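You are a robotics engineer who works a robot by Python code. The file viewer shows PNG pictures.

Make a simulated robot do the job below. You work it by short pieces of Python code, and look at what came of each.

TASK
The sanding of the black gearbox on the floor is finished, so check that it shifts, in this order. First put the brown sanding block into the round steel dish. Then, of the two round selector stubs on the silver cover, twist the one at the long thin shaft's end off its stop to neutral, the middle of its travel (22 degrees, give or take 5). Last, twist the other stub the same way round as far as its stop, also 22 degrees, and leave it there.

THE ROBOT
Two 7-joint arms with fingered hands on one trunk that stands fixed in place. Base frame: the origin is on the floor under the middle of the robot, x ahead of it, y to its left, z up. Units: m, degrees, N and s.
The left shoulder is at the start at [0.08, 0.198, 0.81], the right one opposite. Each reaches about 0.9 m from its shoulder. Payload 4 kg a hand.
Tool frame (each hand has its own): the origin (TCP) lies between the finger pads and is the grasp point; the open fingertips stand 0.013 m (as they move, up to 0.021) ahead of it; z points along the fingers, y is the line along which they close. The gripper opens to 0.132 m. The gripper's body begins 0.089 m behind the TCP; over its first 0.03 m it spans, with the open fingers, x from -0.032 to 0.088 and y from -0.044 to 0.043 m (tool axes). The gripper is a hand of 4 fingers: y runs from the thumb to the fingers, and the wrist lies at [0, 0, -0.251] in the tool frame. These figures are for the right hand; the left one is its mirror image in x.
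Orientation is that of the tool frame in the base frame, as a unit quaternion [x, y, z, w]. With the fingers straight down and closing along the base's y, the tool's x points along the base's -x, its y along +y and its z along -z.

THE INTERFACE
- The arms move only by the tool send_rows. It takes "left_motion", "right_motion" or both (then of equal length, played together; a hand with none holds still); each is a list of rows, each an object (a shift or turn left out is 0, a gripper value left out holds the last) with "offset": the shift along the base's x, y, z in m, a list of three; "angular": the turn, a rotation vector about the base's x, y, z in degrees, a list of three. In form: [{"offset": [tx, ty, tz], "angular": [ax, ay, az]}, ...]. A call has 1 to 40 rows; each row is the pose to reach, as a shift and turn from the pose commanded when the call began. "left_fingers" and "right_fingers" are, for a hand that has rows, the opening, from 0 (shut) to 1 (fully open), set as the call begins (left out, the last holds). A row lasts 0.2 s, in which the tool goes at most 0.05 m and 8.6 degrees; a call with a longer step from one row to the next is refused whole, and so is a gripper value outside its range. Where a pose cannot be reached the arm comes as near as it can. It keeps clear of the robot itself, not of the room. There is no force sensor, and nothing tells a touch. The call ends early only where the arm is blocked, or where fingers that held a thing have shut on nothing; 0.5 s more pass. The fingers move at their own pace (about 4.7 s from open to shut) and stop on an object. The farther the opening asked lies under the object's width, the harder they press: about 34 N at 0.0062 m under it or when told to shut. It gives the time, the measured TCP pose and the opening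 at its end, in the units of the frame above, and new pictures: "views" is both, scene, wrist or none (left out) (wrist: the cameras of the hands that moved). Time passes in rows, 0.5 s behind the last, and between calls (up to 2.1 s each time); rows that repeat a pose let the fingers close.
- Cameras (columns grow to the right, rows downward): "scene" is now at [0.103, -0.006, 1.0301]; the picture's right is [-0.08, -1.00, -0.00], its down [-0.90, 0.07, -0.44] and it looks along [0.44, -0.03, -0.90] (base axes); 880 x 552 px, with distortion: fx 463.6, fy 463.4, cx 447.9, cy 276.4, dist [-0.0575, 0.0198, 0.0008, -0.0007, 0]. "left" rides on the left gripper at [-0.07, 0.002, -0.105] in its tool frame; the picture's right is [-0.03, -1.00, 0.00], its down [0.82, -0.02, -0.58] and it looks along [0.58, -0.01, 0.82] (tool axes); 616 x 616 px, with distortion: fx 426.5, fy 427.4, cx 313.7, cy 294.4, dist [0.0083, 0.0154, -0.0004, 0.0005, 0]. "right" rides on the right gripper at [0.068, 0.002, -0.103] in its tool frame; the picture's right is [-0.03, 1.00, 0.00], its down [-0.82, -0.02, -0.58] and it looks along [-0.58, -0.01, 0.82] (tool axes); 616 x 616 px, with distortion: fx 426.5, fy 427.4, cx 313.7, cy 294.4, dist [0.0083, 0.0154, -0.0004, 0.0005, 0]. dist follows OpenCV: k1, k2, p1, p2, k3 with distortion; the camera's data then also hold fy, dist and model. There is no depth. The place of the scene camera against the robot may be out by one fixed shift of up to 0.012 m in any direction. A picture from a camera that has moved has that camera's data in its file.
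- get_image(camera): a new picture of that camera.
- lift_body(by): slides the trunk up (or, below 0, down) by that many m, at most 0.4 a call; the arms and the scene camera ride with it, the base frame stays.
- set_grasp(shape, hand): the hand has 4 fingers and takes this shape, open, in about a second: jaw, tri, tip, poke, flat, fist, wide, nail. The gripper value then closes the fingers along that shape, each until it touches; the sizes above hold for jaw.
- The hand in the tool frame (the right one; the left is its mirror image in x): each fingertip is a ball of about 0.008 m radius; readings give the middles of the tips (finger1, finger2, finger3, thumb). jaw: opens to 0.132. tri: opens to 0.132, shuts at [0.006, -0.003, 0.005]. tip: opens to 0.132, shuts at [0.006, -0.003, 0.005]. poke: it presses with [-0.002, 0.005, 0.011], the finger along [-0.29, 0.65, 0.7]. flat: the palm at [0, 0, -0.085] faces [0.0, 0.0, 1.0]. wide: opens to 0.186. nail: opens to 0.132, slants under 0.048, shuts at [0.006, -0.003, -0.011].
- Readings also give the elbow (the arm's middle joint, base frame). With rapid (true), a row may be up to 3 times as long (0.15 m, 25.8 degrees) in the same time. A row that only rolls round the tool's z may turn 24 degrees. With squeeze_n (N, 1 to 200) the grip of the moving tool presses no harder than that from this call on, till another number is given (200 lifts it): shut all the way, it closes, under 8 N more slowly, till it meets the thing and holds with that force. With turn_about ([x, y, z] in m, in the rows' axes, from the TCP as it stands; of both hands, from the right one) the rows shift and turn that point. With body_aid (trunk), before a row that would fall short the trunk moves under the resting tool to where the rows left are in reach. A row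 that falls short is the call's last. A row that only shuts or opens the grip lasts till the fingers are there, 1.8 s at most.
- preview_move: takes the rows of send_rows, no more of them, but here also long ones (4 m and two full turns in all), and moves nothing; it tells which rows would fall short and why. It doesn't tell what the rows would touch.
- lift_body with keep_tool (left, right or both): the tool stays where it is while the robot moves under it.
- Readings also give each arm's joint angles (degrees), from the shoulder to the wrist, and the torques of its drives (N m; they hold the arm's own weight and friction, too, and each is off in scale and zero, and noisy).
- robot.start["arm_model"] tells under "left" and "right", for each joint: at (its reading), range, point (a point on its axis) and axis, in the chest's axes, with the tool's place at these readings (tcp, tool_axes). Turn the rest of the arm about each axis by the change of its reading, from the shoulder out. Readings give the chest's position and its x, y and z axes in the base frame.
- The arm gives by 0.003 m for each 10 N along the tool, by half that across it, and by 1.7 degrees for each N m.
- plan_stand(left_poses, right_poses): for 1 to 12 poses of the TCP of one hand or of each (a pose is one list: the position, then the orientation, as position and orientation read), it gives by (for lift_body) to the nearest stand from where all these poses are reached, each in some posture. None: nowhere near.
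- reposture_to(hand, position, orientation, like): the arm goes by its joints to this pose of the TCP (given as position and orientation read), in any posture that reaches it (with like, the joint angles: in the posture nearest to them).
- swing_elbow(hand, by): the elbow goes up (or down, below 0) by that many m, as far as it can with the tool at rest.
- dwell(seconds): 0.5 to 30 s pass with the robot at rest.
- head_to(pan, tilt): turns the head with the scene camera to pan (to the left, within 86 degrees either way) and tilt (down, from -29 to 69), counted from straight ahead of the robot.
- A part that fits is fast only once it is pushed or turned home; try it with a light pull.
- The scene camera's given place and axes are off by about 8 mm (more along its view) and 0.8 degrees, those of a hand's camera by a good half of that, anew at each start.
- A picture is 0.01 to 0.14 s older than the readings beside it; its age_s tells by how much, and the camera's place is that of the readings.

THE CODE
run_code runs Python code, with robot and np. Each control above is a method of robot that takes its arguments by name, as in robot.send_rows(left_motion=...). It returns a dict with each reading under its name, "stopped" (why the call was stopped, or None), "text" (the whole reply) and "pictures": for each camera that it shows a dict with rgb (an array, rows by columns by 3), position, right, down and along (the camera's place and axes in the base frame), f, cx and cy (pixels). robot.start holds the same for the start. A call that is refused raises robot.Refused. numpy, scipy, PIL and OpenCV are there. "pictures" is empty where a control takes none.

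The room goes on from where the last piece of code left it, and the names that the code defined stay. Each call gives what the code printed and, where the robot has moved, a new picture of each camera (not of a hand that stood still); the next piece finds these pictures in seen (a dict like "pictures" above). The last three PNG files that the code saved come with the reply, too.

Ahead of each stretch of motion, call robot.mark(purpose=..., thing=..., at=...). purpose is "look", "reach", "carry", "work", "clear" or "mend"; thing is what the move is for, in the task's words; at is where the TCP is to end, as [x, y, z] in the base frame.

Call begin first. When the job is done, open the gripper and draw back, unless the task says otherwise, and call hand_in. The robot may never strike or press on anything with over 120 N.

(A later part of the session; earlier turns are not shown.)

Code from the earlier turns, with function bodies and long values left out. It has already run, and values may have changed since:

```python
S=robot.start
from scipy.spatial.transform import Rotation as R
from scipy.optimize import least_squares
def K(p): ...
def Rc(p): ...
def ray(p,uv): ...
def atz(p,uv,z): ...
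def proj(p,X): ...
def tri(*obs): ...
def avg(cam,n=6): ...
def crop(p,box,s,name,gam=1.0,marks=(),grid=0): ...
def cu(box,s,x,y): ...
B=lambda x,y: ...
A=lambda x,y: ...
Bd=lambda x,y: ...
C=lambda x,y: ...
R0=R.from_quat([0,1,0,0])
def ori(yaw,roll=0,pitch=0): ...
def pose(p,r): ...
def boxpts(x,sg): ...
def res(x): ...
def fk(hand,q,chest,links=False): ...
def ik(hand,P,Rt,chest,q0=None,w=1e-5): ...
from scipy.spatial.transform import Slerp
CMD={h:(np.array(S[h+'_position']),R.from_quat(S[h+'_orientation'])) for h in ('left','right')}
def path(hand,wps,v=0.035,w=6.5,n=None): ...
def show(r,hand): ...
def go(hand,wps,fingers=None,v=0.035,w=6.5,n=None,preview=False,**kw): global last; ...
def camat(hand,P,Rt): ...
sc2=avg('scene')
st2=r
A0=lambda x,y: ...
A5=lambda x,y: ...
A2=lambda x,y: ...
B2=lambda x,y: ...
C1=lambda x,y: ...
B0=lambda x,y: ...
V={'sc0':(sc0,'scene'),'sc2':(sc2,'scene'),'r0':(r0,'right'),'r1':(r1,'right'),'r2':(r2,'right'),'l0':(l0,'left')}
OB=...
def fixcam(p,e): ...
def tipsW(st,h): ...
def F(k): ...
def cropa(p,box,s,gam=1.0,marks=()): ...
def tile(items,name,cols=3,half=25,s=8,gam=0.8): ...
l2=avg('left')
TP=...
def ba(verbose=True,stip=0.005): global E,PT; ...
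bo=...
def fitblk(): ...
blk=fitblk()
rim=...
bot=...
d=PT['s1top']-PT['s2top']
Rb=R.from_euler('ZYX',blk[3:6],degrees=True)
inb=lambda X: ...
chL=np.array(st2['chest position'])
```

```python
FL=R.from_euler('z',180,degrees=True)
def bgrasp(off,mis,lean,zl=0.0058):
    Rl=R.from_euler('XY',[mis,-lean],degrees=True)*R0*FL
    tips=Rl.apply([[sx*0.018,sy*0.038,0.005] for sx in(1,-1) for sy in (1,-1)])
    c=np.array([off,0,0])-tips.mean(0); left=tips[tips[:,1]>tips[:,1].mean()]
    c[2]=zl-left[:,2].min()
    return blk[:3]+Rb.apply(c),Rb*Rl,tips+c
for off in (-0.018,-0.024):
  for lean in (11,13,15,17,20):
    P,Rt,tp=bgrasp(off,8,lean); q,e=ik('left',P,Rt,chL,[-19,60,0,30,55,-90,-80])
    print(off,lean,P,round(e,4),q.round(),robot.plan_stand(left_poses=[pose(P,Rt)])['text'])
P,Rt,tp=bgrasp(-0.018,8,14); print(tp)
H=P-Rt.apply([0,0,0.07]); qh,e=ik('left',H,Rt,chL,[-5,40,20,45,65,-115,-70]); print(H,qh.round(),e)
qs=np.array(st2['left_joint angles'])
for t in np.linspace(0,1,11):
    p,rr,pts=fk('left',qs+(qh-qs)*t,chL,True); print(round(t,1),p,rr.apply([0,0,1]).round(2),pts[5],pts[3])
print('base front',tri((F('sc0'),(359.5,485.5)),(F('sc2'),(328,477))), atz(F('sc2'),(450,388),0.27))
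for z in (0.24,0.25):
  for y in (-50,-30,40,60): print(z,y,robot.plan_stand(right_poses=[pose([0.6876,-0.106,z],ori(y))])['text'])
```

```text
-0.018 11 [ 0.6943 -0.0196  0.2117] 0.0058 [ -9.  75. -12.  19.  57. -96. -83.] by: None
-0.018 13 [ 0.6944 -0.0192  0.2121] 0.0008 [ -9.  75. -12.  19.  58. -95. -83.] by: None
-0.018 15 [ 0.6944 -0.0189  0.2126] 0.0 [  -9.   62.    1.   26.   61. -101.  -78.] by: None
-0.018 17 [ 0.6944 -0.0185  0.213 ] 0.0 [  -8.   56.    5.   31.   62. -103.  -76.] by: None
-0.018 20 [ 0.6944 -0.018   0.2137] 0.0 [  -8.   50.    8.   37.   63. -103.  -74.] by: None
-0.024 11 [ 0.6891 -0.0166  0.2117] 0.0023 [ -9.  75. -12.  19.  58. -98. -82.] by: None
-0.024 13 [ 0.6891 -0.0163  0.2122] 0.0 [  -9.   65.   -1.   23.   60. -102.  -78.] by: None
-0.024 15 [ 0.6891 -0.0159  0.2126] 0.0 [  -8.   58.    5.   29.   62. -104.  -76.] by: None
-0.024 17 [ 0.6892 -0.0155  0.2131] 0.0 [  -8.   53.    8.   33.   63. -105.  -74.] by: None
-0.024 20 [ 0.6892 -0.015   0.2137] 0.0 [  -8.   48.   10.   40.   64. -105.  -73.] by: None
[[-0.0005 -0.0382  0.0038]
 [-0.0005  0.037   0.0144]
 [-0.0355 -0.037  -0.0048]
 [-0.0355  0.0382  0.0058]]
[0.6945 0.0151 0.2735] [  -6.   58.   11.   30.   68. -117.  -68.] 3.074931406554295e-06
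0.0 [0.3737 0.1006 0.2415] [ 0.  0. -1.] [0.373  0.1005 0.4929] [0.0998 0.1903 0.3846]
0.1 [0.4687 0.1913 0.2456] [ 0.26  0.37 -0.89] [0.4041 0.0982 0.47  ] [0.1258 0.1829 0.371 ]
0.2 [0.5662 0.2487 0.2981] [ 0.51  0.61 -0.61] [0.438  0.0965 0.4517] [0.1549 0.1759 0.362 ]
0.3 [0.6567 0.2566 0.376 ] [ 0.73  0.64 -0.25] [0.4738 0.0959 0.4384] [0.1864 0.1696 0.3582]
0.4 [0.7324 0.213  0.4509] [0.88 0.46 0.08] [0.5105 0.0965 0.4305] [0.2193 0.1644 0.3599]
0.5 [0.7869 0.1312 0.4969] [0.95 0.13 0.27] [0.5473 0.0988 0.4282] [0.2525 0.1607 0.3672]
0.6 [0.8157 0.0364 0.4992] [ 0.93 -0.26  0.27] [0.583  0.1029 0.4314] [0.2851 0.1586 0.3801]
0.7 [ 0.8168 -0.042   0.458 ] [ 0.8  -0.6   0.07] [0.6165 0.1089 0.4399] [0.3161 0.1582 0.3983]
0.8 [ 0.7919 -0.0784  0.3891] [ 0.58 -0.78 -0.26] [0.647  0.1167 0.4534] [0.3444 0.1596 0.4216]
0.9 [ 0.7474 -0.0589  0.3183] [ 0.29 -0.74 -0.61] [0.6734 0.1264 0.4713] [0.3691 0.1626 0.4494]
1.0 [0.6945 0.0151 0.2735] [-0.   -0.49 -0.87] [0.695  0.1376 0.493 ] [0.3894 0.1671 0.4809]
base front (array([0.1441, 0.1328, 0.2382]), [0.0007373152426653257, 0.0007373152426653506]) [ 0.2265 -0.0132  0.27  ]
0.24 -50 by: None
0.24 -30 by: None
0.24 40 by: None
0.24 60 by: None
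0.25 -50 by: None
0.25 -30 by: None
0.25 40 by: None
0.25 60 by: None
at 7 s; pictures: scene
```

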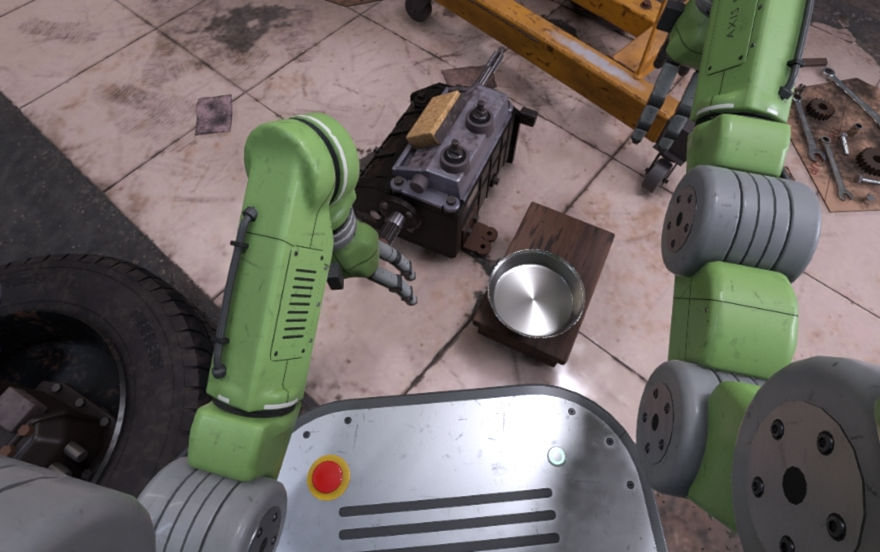

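```python
def prev(hand,wps):
    p0,q0=CMD[hand]
    rows=[{'offset':(np.array(p)-p0).tolist(),'angular':(q*q0.inv()).as_rotvec(degrees=True).tolist()} for p,q in wps]
    try: return robot.preview_move(**{hand+'_motion':rows})['text']
    except robot.Refused as e: return 'REFUSED '+str(e)
print(prev('right',[([0.6876,-0.106,0.30],ori(40)),([0.6876,-0.106,0.24],ori(40)),([0.6876,-0.106,0.24],ori(62))]))
print(prev('right',[([0.66+0.005*i,-0.106,0.24],ori(40)) for i in range(14)]))
for x in (0.69,0.70,0.705,0.71,0.715): print(x,ik('right',np.array([x,-0.106,0.24]),ori(40),chL))
wps=[fk('left',qs+(qh-qs)*t,chL) for t in np.linspace(0,1,31)[1:]]
print(prev('left',wps))
```

```text
every row is in reach
right fingertips at the last pose, as now bent (base frame): [[0.616, -0.087, 0.234], [0.632, -0.055, 0.234], [0.763, -0.125, 0.235], [0.746, -0.157, 0.235]]
right hand would fall short: row 13, 14 (row 13: the arm is stretched; short by 0.007 m and 0.0 degrees; no clear posture reaches the last pose from here; it does with the tool turned by [-1.0, -15.0, 0.0] degrees about the base axes; with body_aid the robot looks for a place from which the rows are in reach)
right fingertips at the last pose, as now bent (base frame): [[0.665, -0.061, 0.234], [0.693, -0.038, 0.234], [0.788, -0.151, 0.235], [0.761, -0.174, 0.235]]
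0.69 (array([ -8.5587,  57.5791,  10.4231,  31.2773, 137.1617, 123.3785,
        15.6797]), np.float64(1.7516681125706143e-05))
0.7 (array([ -8.4232,  64.1482,   4.3306,  27.4001, 140.1837, 118.1433,
        18.5642]), np.float64(2.7255630854540345e-05))
0.705 (array([ -8.3571,  68.659 ,  -0.0036,  24.8641, 142.096 , 114.6384,
        20.4088]), np.float64(4.031197672613891e-05))
0.71 (array([ -8.2922,  76.3652,  -7.7243,  20.8544, 145.0828, 108.8336,
        23.3279]), np.float64(0.00012843779881194583))
0.715 (array([ -8.2281,  80.3891, -11.8947,  18.9537, 146.8661, 105.1584,
        25.0456]), np.float64(0.0027723751717984597))
left hand would fall short: row 24 (row 24: the arm is stretched; short by 0.018 m and 238.0 degrees; another posture of the arm reaches the last pose; with body_aid the robot looks for a place from which the rows are in reach)
left fingertips at the last pose, as now bent (base frame): [[0.645, -0.038, 0.298], [0.677, -0.052, 0.305], [0.742, 0.064, 0.24], [0.71, 0.078, 0.233]]
at 7 s; pictures: scene
```

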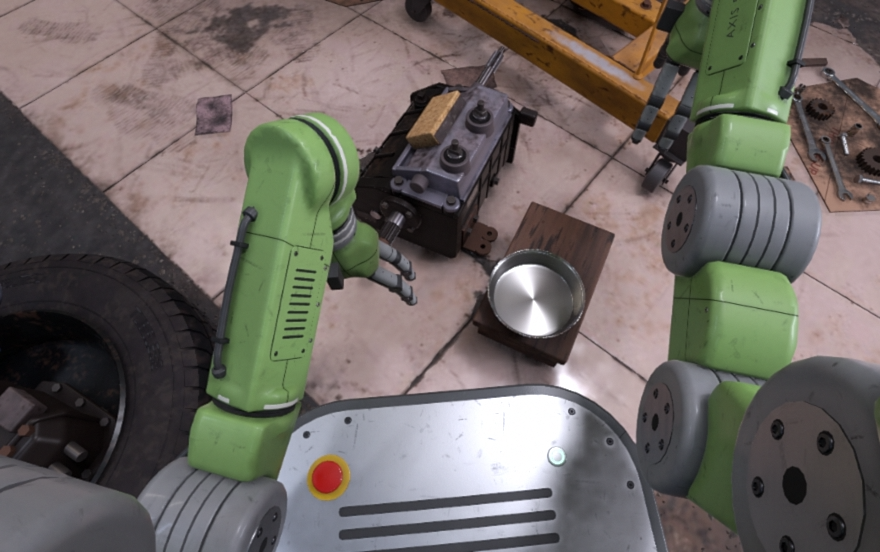

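```python
def rows_of(hand,wps):
    p0,q0=CMD[hand]; out=[]; pv=np.zeros(3)
    for p,q in wps:
        v=(q*q0.inv()).as_rotvec(degrees=True); n=np.linalg.norm(v)
        if n>1e-6:
            v2=v-v/n*360
            if np.linalg.norm(v2-pv)<np.linalg.norm(v-pv): v=v2
        pv=v; out.append({'offset':(np.array(p)-p0).tolist(),'angular':v.tolist()})
    return out
def prev(hand,wps):
    try: return robot.preview_move(**{hand+'_motion':rows_of(hand,wps)})['text']
    except robot.Refused as e: return 'REFUSED '+str(e)
def steps(rows):
    o=np.array([[0,0,0]]+[r['offset'] for r in rows]);a=np.array([[0,0,0]]+[r['angular'] for r in rows]);Q=R.from_rotvec(a,degrees=True)
    return np.linalg.norm(np.diff(o,axis=0),axis=1).max(),np.linalg.norm(np.diff(a,axis=0),axis=1).round(1),np.degrees((Q[1:]*Q[:-1].inv()).magnitude()).round(1)
P,Rt,tp=bgrasp(-0.021,8,13.5)
H=P-Rt.apply([0,0,0.065]); qh,e=ik('left',H,Rt,chL,[-5,40,20,45,65,-115,-70]); print(H,qh,e)
def sweep(n):
    tt=np.linspace(0,1,201); ps=[fk('left',qs+(qh-qs)*t,chL) for t in tt]
    s=np.r_[0,np.cumsum([(b[1]*a[1].inv()).magnitude() for a,b in zip(ps,ps[1:])])]
    wv=np.ones(n); wv[[0,-1]]=0.4; wv[[1,-2]]=0.75; u=np.cumsum(wv)/wv.sum()*s[-1]
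    t=np.interp(u,s,tt); d0=CMD['left'][0]-ps[0][0]
    return [(fk('left',qs+(qh-qs)*x,chL)[0]+d0*(1-x),fk('left',qs+(qh-qs)*x,chL)[1]) for x in t[:-1]]+[(H,Rt)]
wps=sweep(38); print(steps(rows_of('left',wps)))
print(prev('left',wps+[((H+P)/2,Rt),(P,Rt)]))
tl=np.array(st2['left_fingertips'])
for p,q in wps[::3]+wps[-3:]:
    T=p+q.apply(tl); print(p,'lowest',T[T[:,2].argmin()])
```

```text
[0.6924 0.0138 0.2691] [  -5.7267   57.8879   10.8492   29.5998   68.1695 -117.0013  -67.8364] 3.195949316775377e-06
(np.float64(0.03546286838330444), array([ 3. ,  5.4,  7.2,  7.2,  7.2,  7.2,  7.2,  7.2,  7.2,  7.2,  7.2,
        7.3,  7.3,  7.3,  7.3,  7.4,  7.5,  7.5,  7.7,  7.8,  7.9,  8.1,
        8.3,  8.6,  8.8,  9.1,  9.4,  9.7, 10. , 10.3, 10.7, 11. , 11.3,
       11.6, 12. , 12.3,  9.4,  5.1]), array([3. , 5.4, 7.2, 7.2, 7.2, 7.2, 7.2, 7.2, 7.2, 7.2, 7.2, 7.2, 7.2,
       7.2, 7.2, 7.2, 7.2, 7.2, 7.2, 7.2, 7.2, 7.2, 7.2, 7.2, 7.2, 7.2,
       7.2, 7.2, 7.2, 7.2, 7.2, 7.2, 7.2, 7.2, 7.2, 7.2, 5.4, 2.9]))
every row is in reach
left fingertips at the last pose, as now bent (base frame): [[0.642, -0.07, 0.237], [0.674, -0.084, 0.244], [0.739, 0.032, 0.179], [0.707, 0.046, 0.172]]
[0.3849 0.111  0.2382] lowest [0.3665 0.0375 0.2297]
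[0.4546 0.1785 0.24  ] lowest [0.4363 0.112  0.2076]
[0.5341 0.2339 0.2743] lowest [0.5197 0.1822 0.2201]
[0.6125 0.2589 0.3325] lowest [0.6052 0.2269 0.2638]
[0.6846 0.2471 0.4   ] lowest [0.6865 0.236  0.3246]
[0.7452 0.1996 0.4591] lowest [0.7574 0.2073 0.3843]
[0.7897 0.1265 0.4944] lowest [0.8172 0.1135 0.4242]
[0.815  0.0449 0.497 ] lowest [0.8415 0.0426 0.4252]
[ 0.8199 -0.026   0.4678] lowest [ 0.8438 -0.0168  0.3956]
[ 0.8058 -0.0704  0.416 ] lowest [ 0.8261 -0.0482  0.3456]
[ 0.7763 -0.0792  0.356 ] lowest [ 0.7935 -0.043   0.2909]
[ 0.737  -0.0509  0.303 ] lowest [ 0.7527 -0.0007  0.2474]
[0.698  0.0039 0.2718] lowest [0.7147 0.0649 0.2287]
[ 0.7086 -0.0134  0.2782] lowest [0.7247 0.0449 0.2314]
[0.698  0.0039 0.2718] lowest [0.7147 0.0649 0.2287]
[0.6924 0.0138 0.2691] lowest [0.7094 0.0761 0.2281]
at 7 s; pictures: scene
```

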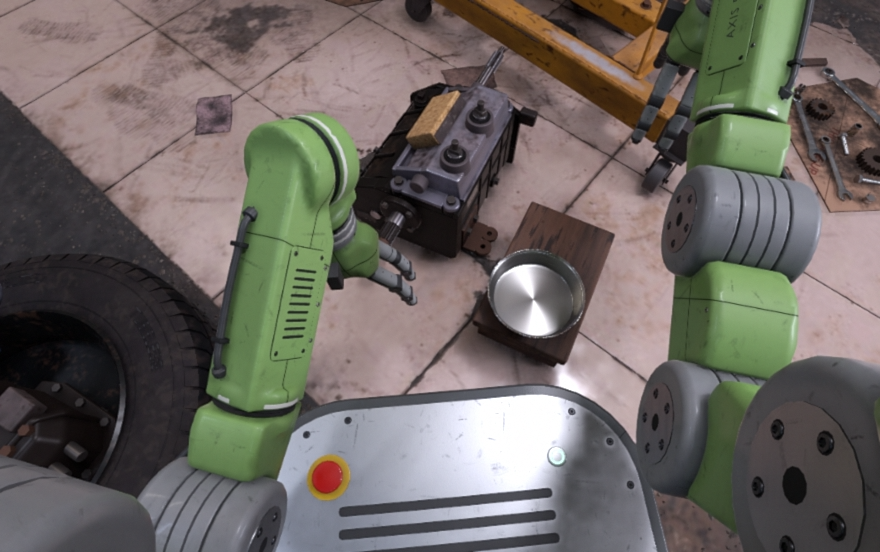

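```python
body=np.array([[x,y,z] for x in(-0.095,0.035) for y in(-0.045,0.045) for z in(-0.089,-0.13)])
zmin=min((p+q.apply(body))[:,2].min() for p,q in wps); print('body zmin',zmin); assert zmin>0.285
def run(hand,wps,fingers=None,**kw):
    global last
    a={hand+'_motion':rows_of(hand,wps)}
    if fingers is not None: a[hand+'_fingers']=float(fingers)
    r=robot.send_rows(**a,**kw); last=r
    CMD[hand]=(np.array(wps[-1][0],float),wps[-1][1]); show(r,hand)
    if r['stopped']: print(r['text'])
    return r
robot.mark(purpose='reach',thing='brown sanding block',at=P.tolist())
try:
    r=run('left',wps,fingers=0.080/0.132)
except robot.Refused as e:
    print('refused',e)
```

```text
body zmin 0.29340335682916496
left t 15.5 stopped None pos [0.6913 0.0143 0.2682] ypr [156.77  11.74  26.82] err [-0.0011  0.0005 -0.0009] [-0.16  0.17  0.2 ] grip 0.0784
  q [-5.7, 56.8, 31.2, 1.0, 62.1, -104.8, -78.4] tau [-0.32, 20.05, 13.02, 6.19, 0.56, 0.25, -0.02] chest [0.0021, -0.0004, 0.5941] tips [[-0.0181, 0.0485, 0.0054], [0.018, 0.0486, 0.0054], [0.0181, -0.0481, 0.0055], [-0.018, -0.0478, 0.0056]]
at 15 s; pictures: scene, left
```

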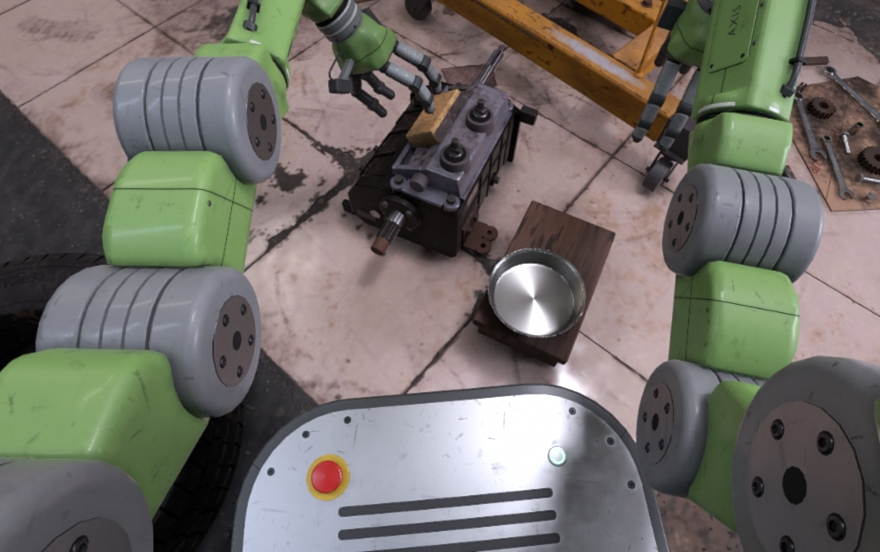

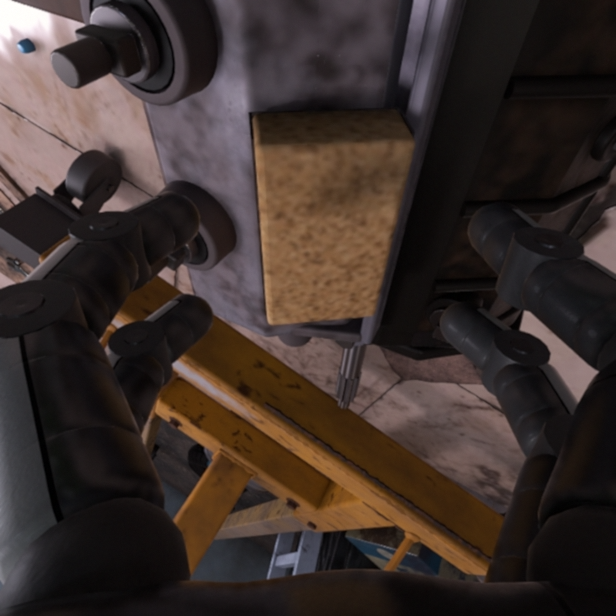

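```python
st3=r; l3=avg('left'); sc3=avg('scene'); r3=avg('right'); V['l3']=(l3,'left'); V['sc3']=(sc3,'scene')
cor=[boxpts(blk,(a,b,c)) for a in(1,-1) for b in(1,-1) for c in(1,-1)]
crop(l3,(220,90,440,420),4,'a.png',0.6,proj(F('l3'),cor+[PT['shaft']]))
crop(l3,(10,0,230,130),6,'b.png',0.6,proj(F('l3'),[PT['s2top']]))
crop(sc3,(350,55,480,155),9,'c.png',0.7,proj(F('sc3'),tipsW(st3,'left')))
print(proj(F('l3'),tipsW(st3,'left')))
```

```text
[[178.6481 229.2537]
 [195.098  321.7596]
 [469.0764 327.1584]
 [496.3914 236.1786]]
at 15 s; pictures: a.png, b.png, c.png
```

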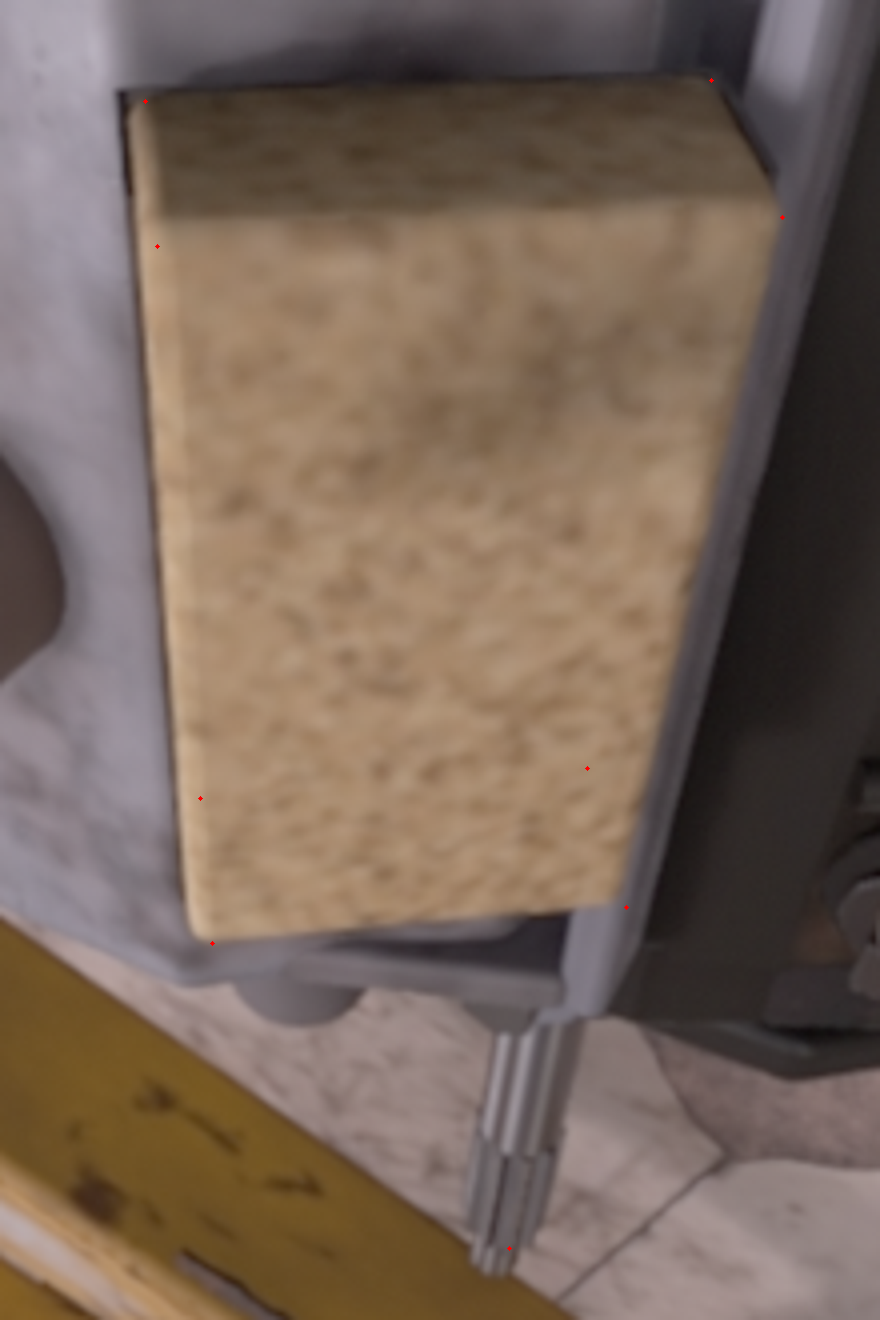

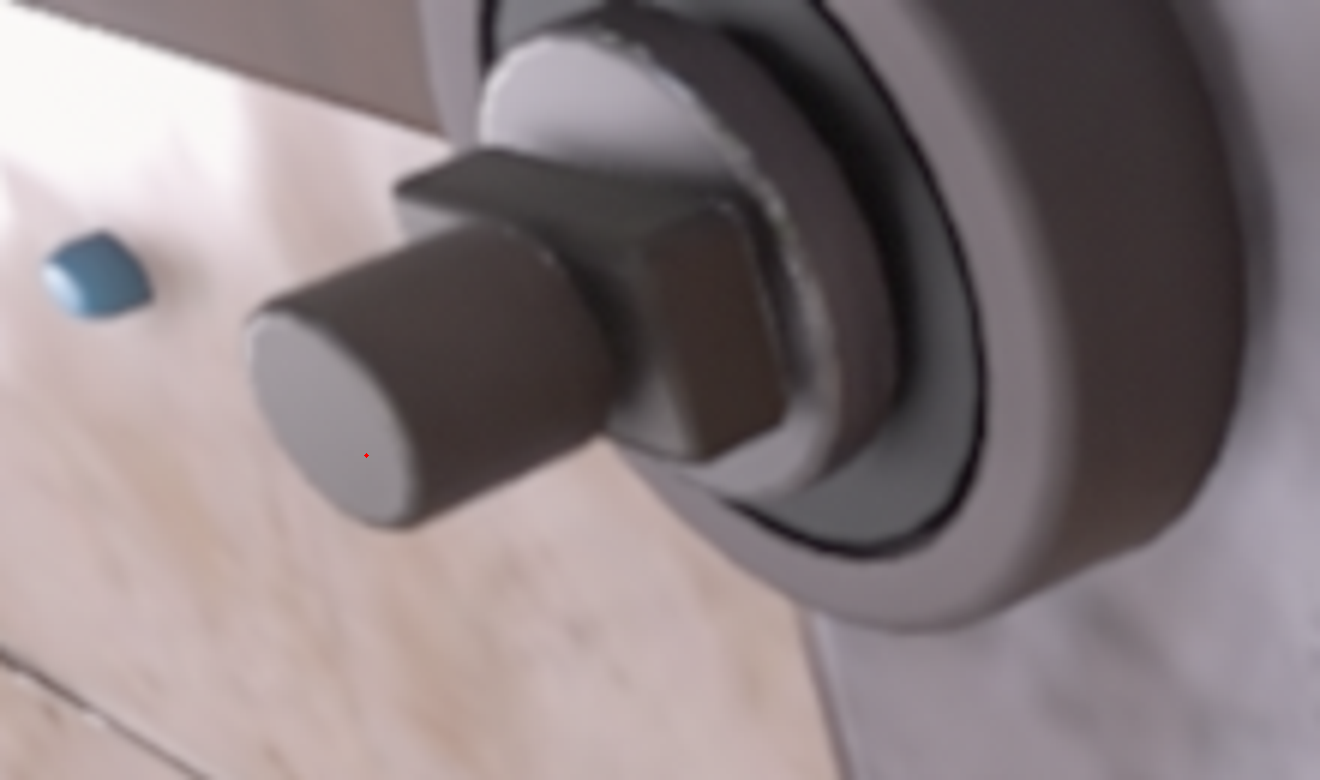

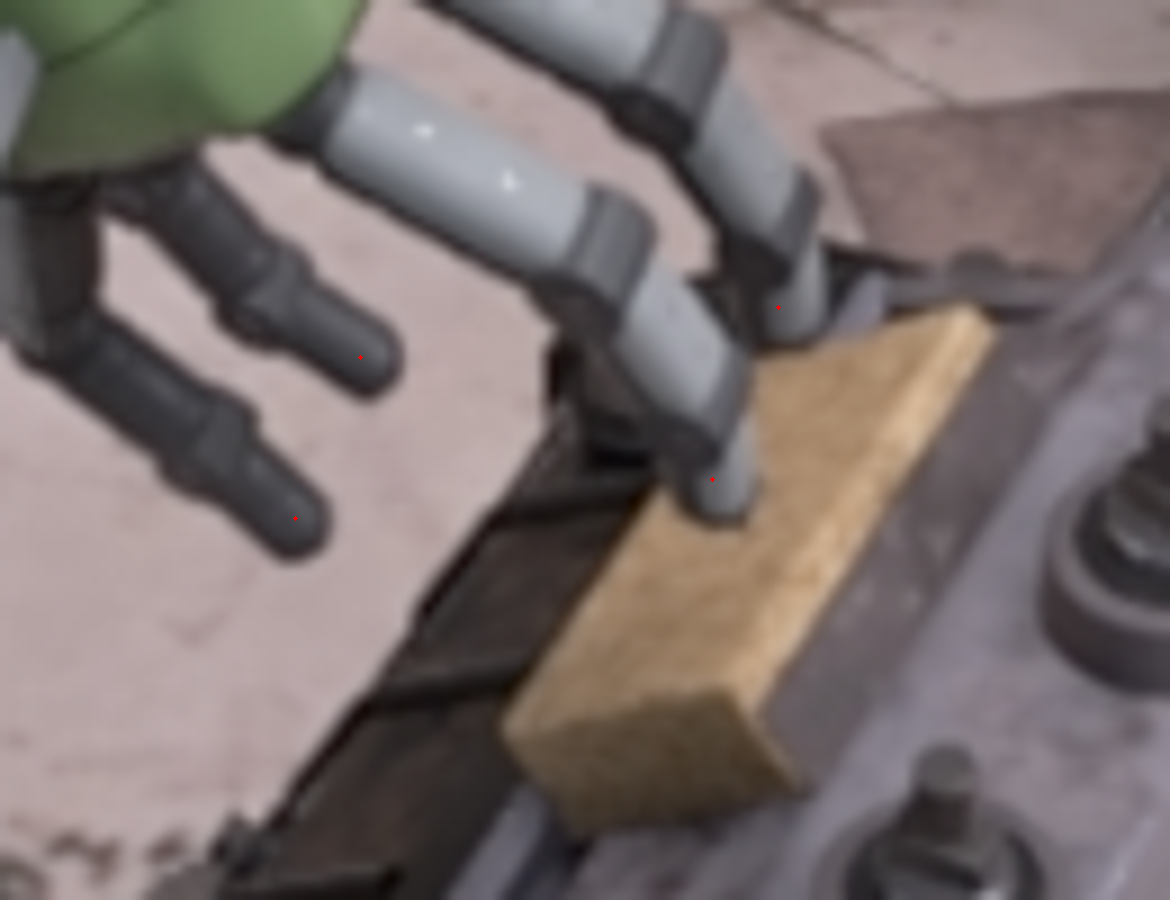

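```python
L3=lambda x,y:cu((220,90),4,x,y); M3=lambda x,y:cu((10,0),6,x,y); S3=lambda x,y:cu((350,55),9,x,y)
OB['bNRb']['l3']=L3(119,91); OB['bNLb']['l3']=L3(713,70); OB['bNLt']['l3']=L3(782,196); OB['bFLt']['l3']=L3(617,905); OB['bFRt']['l3']=L3(195,941); OB['bNRt']['l3']=L3(140,220)
OB['s2top']['l3']=M3(333,420); OB['shaft']['l3']=L3(492,1270)
for uv in [S3(292,522),S3(364,361),S3(722,487),S3(790,310)]:
    j=int(np.argmin(np.linalg.norm(proj(F('sc3'),tipsW(st3,'left'))-uv,axis=1))); TP.append(('sc3',st3,'left',j,uv,0.6))
for j,uv in enumerate([(173,220),(190,317),(463,325),(497,230)]): TP.append(('l3',st3,'left',j,uv,2))
ba(True,0.0005)
blk=fitblk(); Rb=R.from_euler('ZYX',blk[3:6],degrees=True)
for nm,oo in {'railN_out':[('sc2',A2(56,658)),('r1',C1(932,590))],'railF_out':[('sc2',A2(428,86)),('sc0',A0(372,62)),('r1',C1(76,532)),('l3',L3(600,1016))]}.items():
    X,e=tri(*[(F(k),uv) for k,uv in oo]); print(nm,X,np.round(e,4),inb(X))
P,Rt,tp=bgrasp(-0.021,8,13.5,0.005); print(P,tp,(Rt*CMD['left'][1].inv()).as_rotvec(degrees=True))
print(prev('left',[(P,Rt)]))
```

```text
{'scene': array([-0.0084,  0.0047,  0.0114,  0.0081,  0.008 ,  0.008 ]), 'right': array([ 0.001 ,  0.0058, -0.0162,  0.0052,  0.0006,  0.0032]), 'left': array([-0.0046, -0.0018, -0.0077, -0.0067, -0.0036, -0.0015])} tip off [0.0006 0.0002] rms 0.8248714396235589 [-1.  -0.5 -0.4 -0.9  1.1 -0.9  1.7  0.6 -2.7 -0.7 -1.  -1.9  0.1 -2.6
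 -0.5 -1.8 -0.6 -1.2 -0.2 -0.5  0.6  0.5 -0.   0.8  1.  -0.6  0.5  0.2
 -1.  -0.1  0.8 -0.3 -0.6 -0.2 -0.8 -1.  -1.2 -0.  -0.2  1.9 -0.1  0.5
  3.1 -0.4 -0.1  0.8]
s1top [ 0.6874 -0.1056  0.2581] [0.0006 0.0007 0.0009] {'sc0': 0.4, 'sc2': 0.6, 'r2': 0.3, 'r1': 0.2}
s2top [ 0.6056 -0.0549  0.2584] [0.0004 0.0006 0.0006] {'sc0': 0.1, 'sc2': 0.8, 'r2': 0.2, 'r1': 0.5, 'l3': 0.3}
boltFR [ 0.7687 -0.1709  0.1799] [0.0013 0.0011 0.0016] {'r0': 0.4, 'r1': 0.7, 'r2': 0.5}
boltNR [ 0.5554 -0.0455  0.1785] [0.0006 0.0007 0.001 ] {'sc0': 0.2, 'sc2': 0.2, 'r1': 0.3, 'r2': 0.2}
boltNL [0.6054 0.0397 0.1777] [0.0009 0.0009 0.0015] {'sc0': 0.4, 'sc2': 0.2, 'r1': 0.5}
covNR [ 0.5672 -0.0574  0.2096] [0.0005 0.0007 0.0009] {'sc0': 0.2, 'sc2': 0.3, 'r1': 0.4, 'r2': 0.5}
covFR [ 0.7543 -0.1652  0.2083] [0.0012 0.0007 0.0014] {'sc0': 0.7, 'sc2': 0.8, 'r1': 0.6, 'r0': 0.8}
covNL [ 0.5943 -0.0091  0.2112] [0.0008 0.0008 0.0013] {'sc0': 0.1, 'sc2': 0.1, 'r1': 0.0}
bNRb [ 0.645  -0.0349  0.211 ] [0.0005 0.0006 0.0007] {'sc0': 1.3, 'sc2': 1.2, 'r1': 0.4, 'r2': 0.9, 'l3': 0.5}
bFRb [ 0.7392 -0.0888  0.2109] [0.0015 0.0023 0.0022] {'r1': 0.2, 'r2': 0.1}
bNRp [ 0.6504 -0.0248  0.2278] [0.0007 0.0009 0.001 ] {'sc2': 0.2, 'r1': 0.3, 'r2': 0.3}
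bFRp [ 0.7452 -0.0786  0.2273] [0.0008 0.0008 0.001 ] {'sc0': 0.2, 'sc2': 0.5, 'r1': 0.1, 'r2': 0.2}
bNRt [ 0.6521 -0.0205  0.2329] [0.0005 0.0006 0.0007] {'sc0': 0.7, 'sc2': 0.5, 'r2': 1.0, 'l3': 0.9}
bFRt [ 0.7467 -0.074   0.2332] [0.0007 0.0006 0.0008] {'sc0': 0.3, 'sc2': 0.4, 'r2': 0.2, 'l3': 0.6}
bNLt [0.6765 0.0232 0.1993] [0.0006 0.0006 0.001 ] {'sc0': 0.3, 'sc2': 0.5, 'r1': 0.4, 'l3': 0.5}
bFLt [ 0.772  -0.0313  0.1986] [0.0009 0.0007 0.001 ] {'sc0': 0.4, 'sc2': 0.1, 'r1': 0.1, 'l3': 0.3}
bNLb [0.6698 0.0106 0.178 ] [0.0008 0.0008 0.0018] {'sc0': 0.5, 'sc2': 0.7, 'l3': 0.3}
dish [ 0.3882 -0.1619  0.125 ] [0.0005 0.0005 0.0013] {'sc0': 1.0, 'r0': 0.3, 'l0': 0.5, 'sc2': 0.2, 'r1': 0.6}
h1 [ 0.5809 -0.1259  0.0184] [0.0015 0.0008 0.0029] {'sc0': 0.5, 'r0': 0.5, 'sc2': 2.3}
h2 [ 0.5533 -0.1088  0.0176] [0.0013 0.0008 0.0027] {'sc0': 0.3, 'r0': 0.3, 'sc2': 1.0}
shaft [ 1.0142 -0.2046  0.1103] [0.002 0.001 0.002] {'sc0': 0.4, 'r0': 1.2, 'sc2': 1.5, 'r1': 1.4, 'l3': 3.1}
floorA [ 0.7696 -0.4319 -0.0003] [0.001  0.0007 0.0009] {'sc0': 0.2, 'sc2': 0.6, 'r0': 0.5, 'r1': 0.7, 'r2': 0.6}
floorB [1.0536 0.415  0.0005] [0.0023 0.0021 0.001 ] {'sc2': 0.8, 'r1': 0.8}
[  0.7084  -0.0326   0.2048 -29.6113  -0.1845 -34.4082   0.1089   0.0613
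   0.0264] 1.6181953037256562
railN_out [0.6257 0.0481 0.1819] [0.0002 0.0002] [-0.1119  0.0369 -0.002 ]
railF_out [ 0.817  -0.0598  0.1804] [0.0003 0.0001 0.0002 0.0002] [ 0.1078  0.0388 -0.0035]
[ 0.6912 -0.0178  0.2122] [[-0.0035 -0.0382  0.0027]
 [-0.0035  0.037   0.0133]
 [-0.0385 -0.037  -0.0056]
 [-0.0385  0.0382  0.005 ]] [-0.5894 -0.1975 -0.1388]
every row is in reach
left fingertips at the last pose, as now bent (base frame): [[0.653, -0.05, 0.225], [0.685, -0.064, 0.233], [0.727, 0.011, 0.19], [0.695, 0.025, 0.183]]
at 15 s; pictures: scene
```

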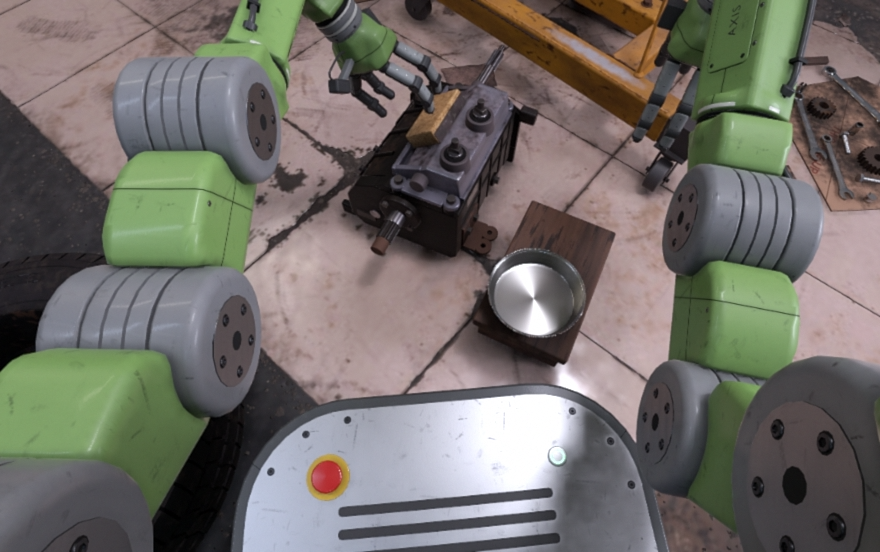

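```python
def intool(p,st,h,uv,x):
    o,d=ray(p,uv); Q=R.from_quat(st[h+'_orientation']).inv(); o=Q.apply(o-st[h+'_position']); d=Q.apply(d); return o+d*(x-o[0])/d[0]
for uv,x in [((101,224),-0.028),((548,242),-0.028),((20,307),-0.030),((133,337),0.008),((522,345),0.008)]: print(intool(F('l3'),st3,'left',uv,x))
for uv,x in [((45,227),-0.028),((17,307),-0.030)]: print('open',intool(F('l0'),S,'left',uv,x))
DC=np.array([0.3878,-0.1622]); DZ=0.126
def dishdist(X):
    rr=np.linalg.norm(X[:,:2]-DC,axis=1); z=X[:,2]
    a=np.array([0.0634,DZ]); b=np.array([0.0735,0.157]); u=(b-a)/np.linalg.norm(b-a); q=np.c_[rr,z]-a
    t=q@u; dn=-(q[:,0]*u[1]-q[:,1]*u[0])
    dw=np.where(t>np.linalg.norm(b-a),np.linalg.norm(np.c_[rr,z]-b,axis=1),dn)
    return dw,z-DZ
from scipy.optimize import minimize
def fingers(yt):
    o=[]
    for sx in(1,-1):
        for sy in(1,-1):
            a=np.array([sx*.018,sy*yt,.005,.008]);b=np.array([sx*.018,sy*(yt+.008),-.017,.011]);c=np.array([sx*.018,sy*(yt+.011),-.05,.013])
            o+=[a,(a+b)/2,b,(2*b+c)/3,c]
    return np.array(o)
sg8=np.array([(a,b,c) for a in(1,-1) for b in(1,-1) for c in(1,-1)])
def release(Pb,Rtb,yaw,clear=0.002):
    # Pb,Rtb: tool pose in block frame
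    fg=fingers(0.0385+0.004); Fb=Pb+Rtb.apply(fg[:,:3]); cb=sg8*blk[6:9]/2
    def T(x): return np.array([*DC,DZ])+x[:3]/1000,R.from_euler('ZYX',[yaw,x[3],x[4]],degrees=True)
    def con(x):
        c,Q=T(x); w,fl=dishdist(c+Q.apply(Fb)); w2,f2=dishdist(c+Q.apply(cb))
        return 1000*np.r_[w-fg[:,3]-clear,fl-fg[:,3],w2-0.0005,f2]
    s=minimize(lambda x:x[2]+0.002*(x[3]**2+x[4]**2),[0,0,30,0,0],constraints={'type':'ineq','fun':con},method='SLSQP')
    c,Q=T(s.x); return s.x.round(1),c+Q.apply(Pb),Q*Rtb,((c+Q.apply(cb))[1::2,2]-DZ).round(4)
for off,lean in ((-0.016,15),(-0.018,13.5),(-0.021,12.5),(-0.024,11.5)):
    P,Rt,tp=bgrasp(off,8,lean,0.005); print(off,lean,ik('left',P,Rt,np.array(st3['chest position']),st3['left_joint angles'])[1],prev('left',[(P,Rt)]).split('\n')[0][:100])
    o=release(inb(P),Rb.inv()*Rt,-45); print('   ',o[0],o[1],o[3])
```

```text
[-0.028   0.0593 -0.015 ]
[-0.028  -0.0494 -0.0188]
[-0.03    0.0581 -0.051 ]
[ 0.008   0.0592 -0.0159]
[ 0.008  -0.0556 -0.0158]
open [-0.028   0.0661 -0.0227]
open [-0.03    0.0536 -0.0547]
-0.016 15 5.369161905772359e-06 every row is in reach
    [ 2.   2.1 17.1  1.3 -5.2] [ 0.3778 -0.1479  0.1526] [0.     0.0055 0.0024 0.0079]
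-0.018 13.5 1.0991169565190214e-05 every row is in reach
    [ 1.9  0.9 17.7  1.4 -6.2] [ 0.3765 -0.1477  0.1529] [-0.      0.0066  0.0026  0.0092]
-0.021 12.5 1.4504585654171684e-05 every row is in reach
    [ 1.6 -1.  18.5  1.6 -7.5] [ 0.3742 -0.1474  0.1535] [-0.      0.008   0.003   0.0109]
-0.024 11.5 2.094621293123979e-05 every row is in reach
    [ 2.2 -0.2 19.6  4.1 -4.9] [ 0.3728 -0.1451  0.1556] [-0.      0.0052  0.0079  0.0131]
at 15 s; pictures: scene
```

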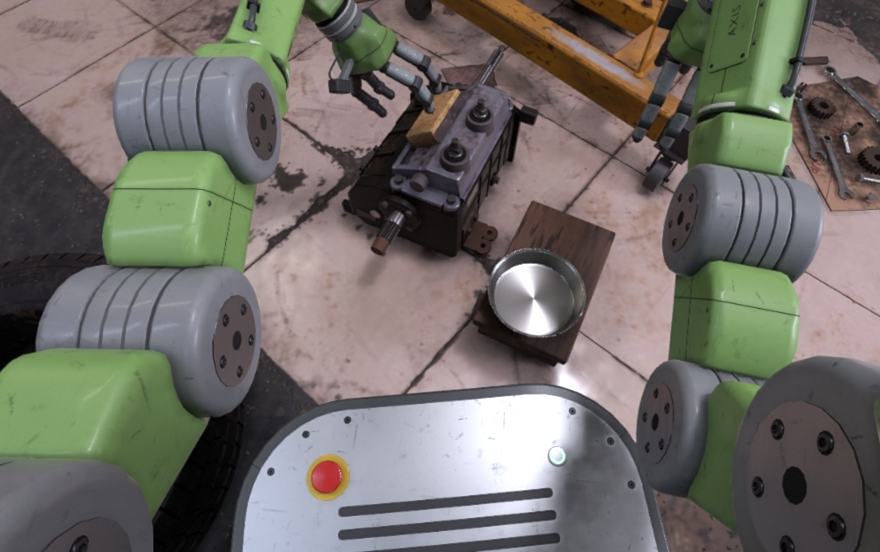

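```python
P,Rt,tp=bgrasp(-0.021,8,12.3,0.0052); print(tp)
robot.mark(purpose='reach',thing='brown sanding block',at=P.tolist())
r=go('left',[(P,Rt)],v=0.018)
print(inb(tipsW(r,'left')))
if r['stopped'] is None and np.linalg.norm(np.array(r['left_position'])-P)<0.003:
    r=run('left',[(P,Rt)]*2,fingers=0.045/0.132,squeeze_n=14)
    print(inb(tipsW(r,'left')))
```

```text
[[-0.0034 -0.0382  0.0022]
 [-0.0034  0.0371  0.0128]
 [-0.0386 -0.0371 -0.0054]
 [-0.0386  0.0382  0.0052]]
left t 16.8 stopped None pos [ 0.6907 -0.0184  0.2125] ypr [156.03  11.11  26.91] err [-0.0006 -0.0004  0.0004] [0.08 0.04 0.11] grip 0.0784
  q [-8.6, 65.6, 7.4, 10.3, 59.0, -97.7, -82.2] tau [-0.49, 19.67, 13.37, 5.54, 0.39, 0.17, 0.02] chest [0.0023, -0.0005, 0.5899] tips [[-0.0181, 0.0485, 0.0054], [0.018, 0.0486, 0.0054], [0.0181, -0.0481, 0.0055], [-0.018, -0.0478, 0.0056]]
[[-0.0388 -0.0482 -0.0073]
 [-0.0035 -0.0493  0.0003]
 [-0.0036  0.0464  0.0137]
 [-0.0389  0.0471  0.006 ]]
left t 18.0 stopped None pos [ 0.6907 -0.0179  0.2125] ypr [156.01  11.09  26.79] err [-0.0006  0.0001  0.0004] [0.19 0.02 0.11] grip 0.0571
  q [-8.7, 65.5, 7.7, 10.3, 58.8, -97.8, -82.1] tau [-1.17, 19.57, 12.38, 5.45, 0.73, 0.23, 0.0] chest [0.0022, -0.0004, 0.5899] tips [[-0.0173, 0.0377, 0.0046], [0.0177, 0.036, 0.0049], [0.0177, -0.0368, 0.0046], [-0.0183, -0.0356, 0.0053]]
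[[-0.0384 -0.0373 -0.0047]
 [-0.0042 -0.0365  0.0026]
 [-0.0044  0.0355  0.0132]
 [-0.0394  0.0354  0.0048]]
at 18 s; pictures: scene, left
```

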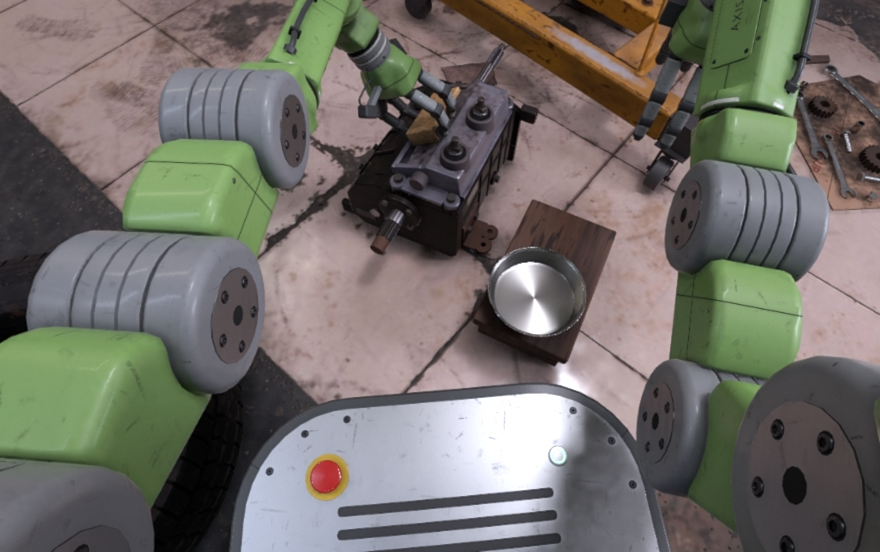

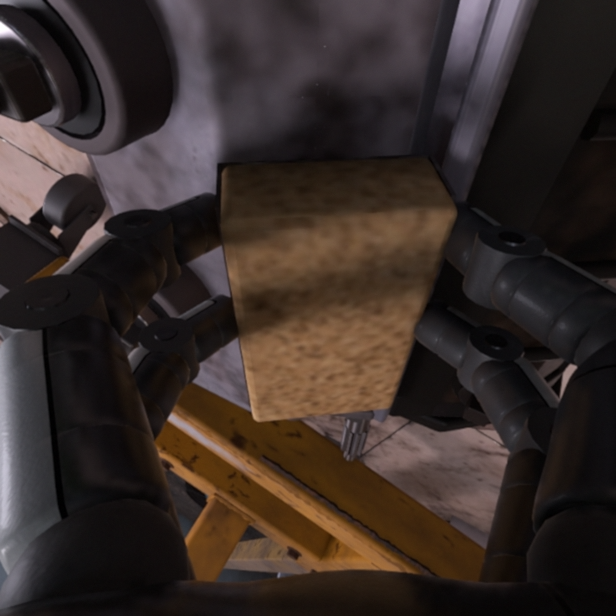

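```python
st4=r; l4=avg('left',3)
Pg=np.array(r['left_position']); Rg=R.from_quat(r['left_orientation'])
o=release(inb(Pg),Rb.inv()*Rg,-42); print(o)
U=P-Rt.apply([0,0,0.04]); U2=U+[-0.02,0,0.04]
print(prev('left',[(U,Rt),(U2,Rt),([0.58,-0.05,0.34],o[2]),(o[1]+[0.02,0.01,0.14],o[2]),(o[1],o[2])]))
robot.mark(purpose='carry',thing='brown sanding block',at=o[1].tolist())
r=go('left',[(U,Rt),(U2,Rt)],v=0.018)
```

```text
(array([ 1.6, -1. , 18.5,  1.3, -7.9]), array([ 0.3728, -0.1482,  0.1538]), Rotation.from_matrix(array([[ 0.7307, -0.6673,  0.1444],
                            [-0.6558, -0.7448, -0.123 ],
                            [ 0.1897, -0.0048, -0.9818]])), array([0.    , 0.0084, 0.0025, 0.0109]))
every row is in reach
left fingertips at the last pose, as now bent (base frame): [[0.335, -0.164, 0.145], [0.362, -0.187, 0.152], [0.41, -0.133, 0.152], [0.383, -0.11, 0.146]]
left t 19.8 stopped None pos [0.6708 0.0005 0.2875] ypr [156.17  11.16  26.77] err [-0.0016 -0.0009  0.0004] [ 0.18 -0.06  0.27] grip 0.0571
  q [-7.1, 49.1, 43.7, 1.1, 65.0, -111.3, -72.0] tau [0.09, 19.89, 13.47, 5.97, 0.63, 0.24, -0.04] chest [0.0022, -0.0004, 0.5899] tips [[-0.0173, 0.0377, 0.0046], [0.0177, 0.036, 0.0049], [0.0177, -0.0368, 0.0046], [-0.0183, -0.0356, 0.0053]]
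at 20 s; pictures: scene, left
```

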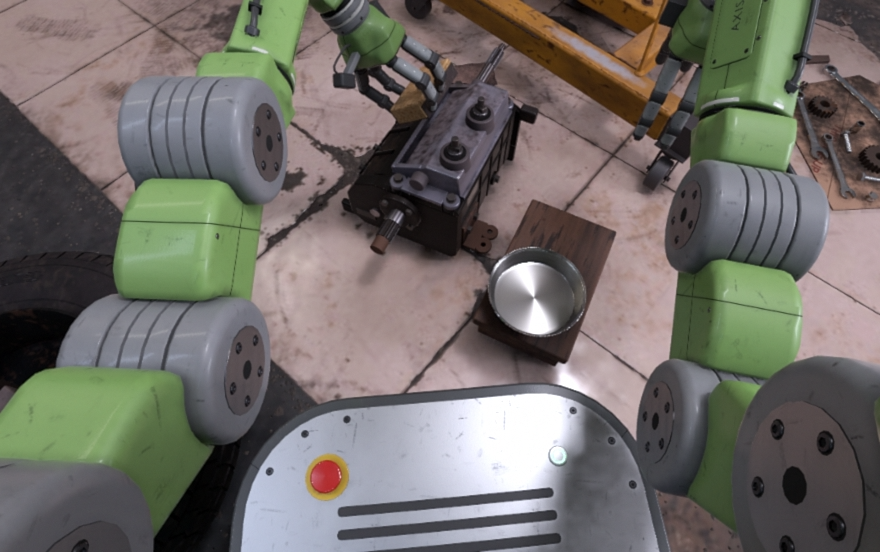

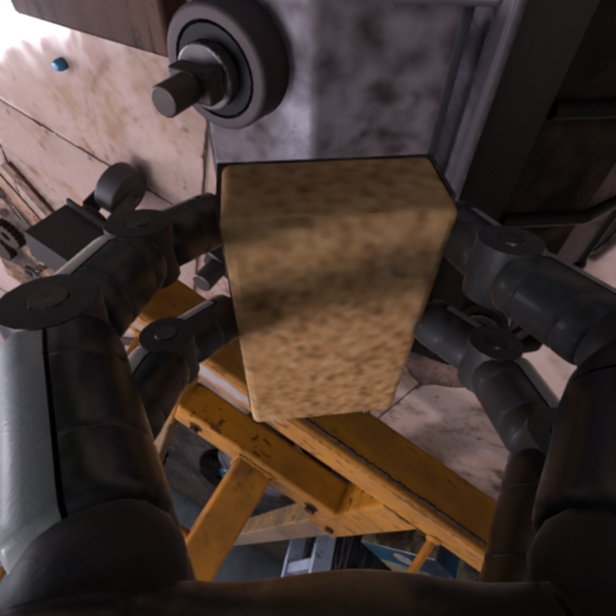

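```python
st5=r; l5=avg('left',4); r5=avg('right',10); sc5=avg('scene',6)
Pd,Rd=o[1],o[2]
sl=Slerp([0,1],R.concatenate([Rt,Rd]))
wp=[([0.60,-0.015,0.318],sl(0.4)),([0.45,-0.108,0.295],sl(0.9)),(Pd+[0,0,0.055],Rd)]
go('left',wp,preview=True)
r=go('left',wp,v=0.034)
```

```text
every row is in reach
left fingertips at the last pose, as now bent (base frame): [[0.335, -0.164, 0.2], [0.362, -0.187, 0.207], [0.41, -0.133, 0.207], [0.383, -0.11, 0.201]]
left t 23.8 stopped None pos [ 0.3701 -0.1478  0.2087] ypr [138.11  10.82   0.03] err [-0.0027  0.0004 -0.0001] [-0.16  0.29 -0.04] grip 0.0571
  q [-50.9, -19.4, 79.1, 52.1, 42.8, -126.1, -37.0] tau [-0.23, 9.24, 13.46, 6.3, -0.05, 0.06, -0.05] chest [0.0011, -0.0008, 0.5884] tips [[-0.0173, 0.0377, 0.0046], [0.0177, 0.036, 0.0049], [0.0177, -0.0368, 0.0046], [-0.0183, -0.0356, 0.0053]]
at 24 s; pictures: scene, left
```

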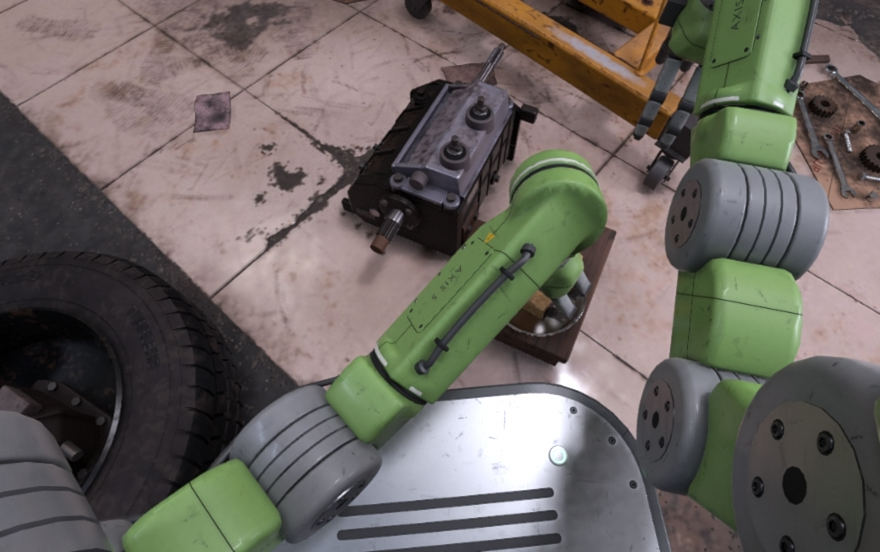

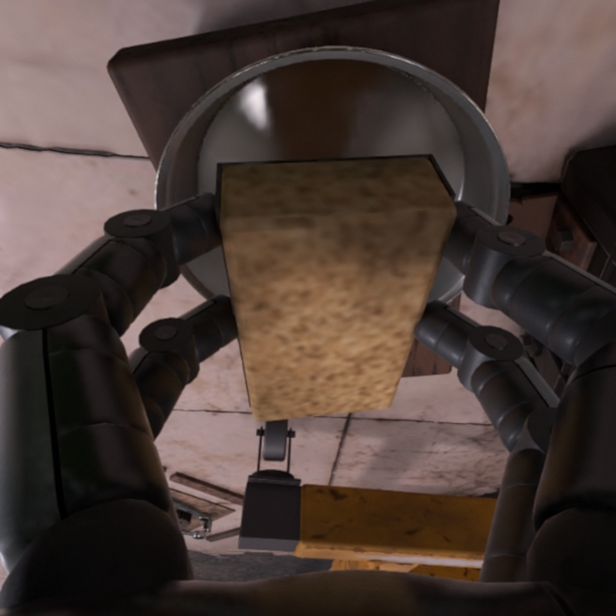

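```python
st6=r; l6=avg('left',4); V['l6']=(l6,'left')
th=np.radians(np.arange(0,360,10))
circ=lambda c,rad,z:np.c_[c[0]+rad*np.cos(th),c[1]+rad*np.sin(th),np.full(len(th),z)]
Pn=np.array(r['left_position']); Rn=R.from_quat(r['left_orientation'])
cb=Rg.inv().apply(np.array([boxpts(blk,s) for s in sg8])-Pg)
crop(l6,(130,20,540,440),3,'a.png',0.7,proj(F('l6'),np.r_[circ(DC,0.0753,0.157),circ(DC,0.0634,DZ),Pn+Rn.apply(cb)]))
print(l6['position'],camat('left',Pn,Rn)['position'])
```

```text
[ 0.3033 -0.0909  0.2983] [ 0.3048 -0.0903  0.2994]
at 24 s; pictures: a.png
```

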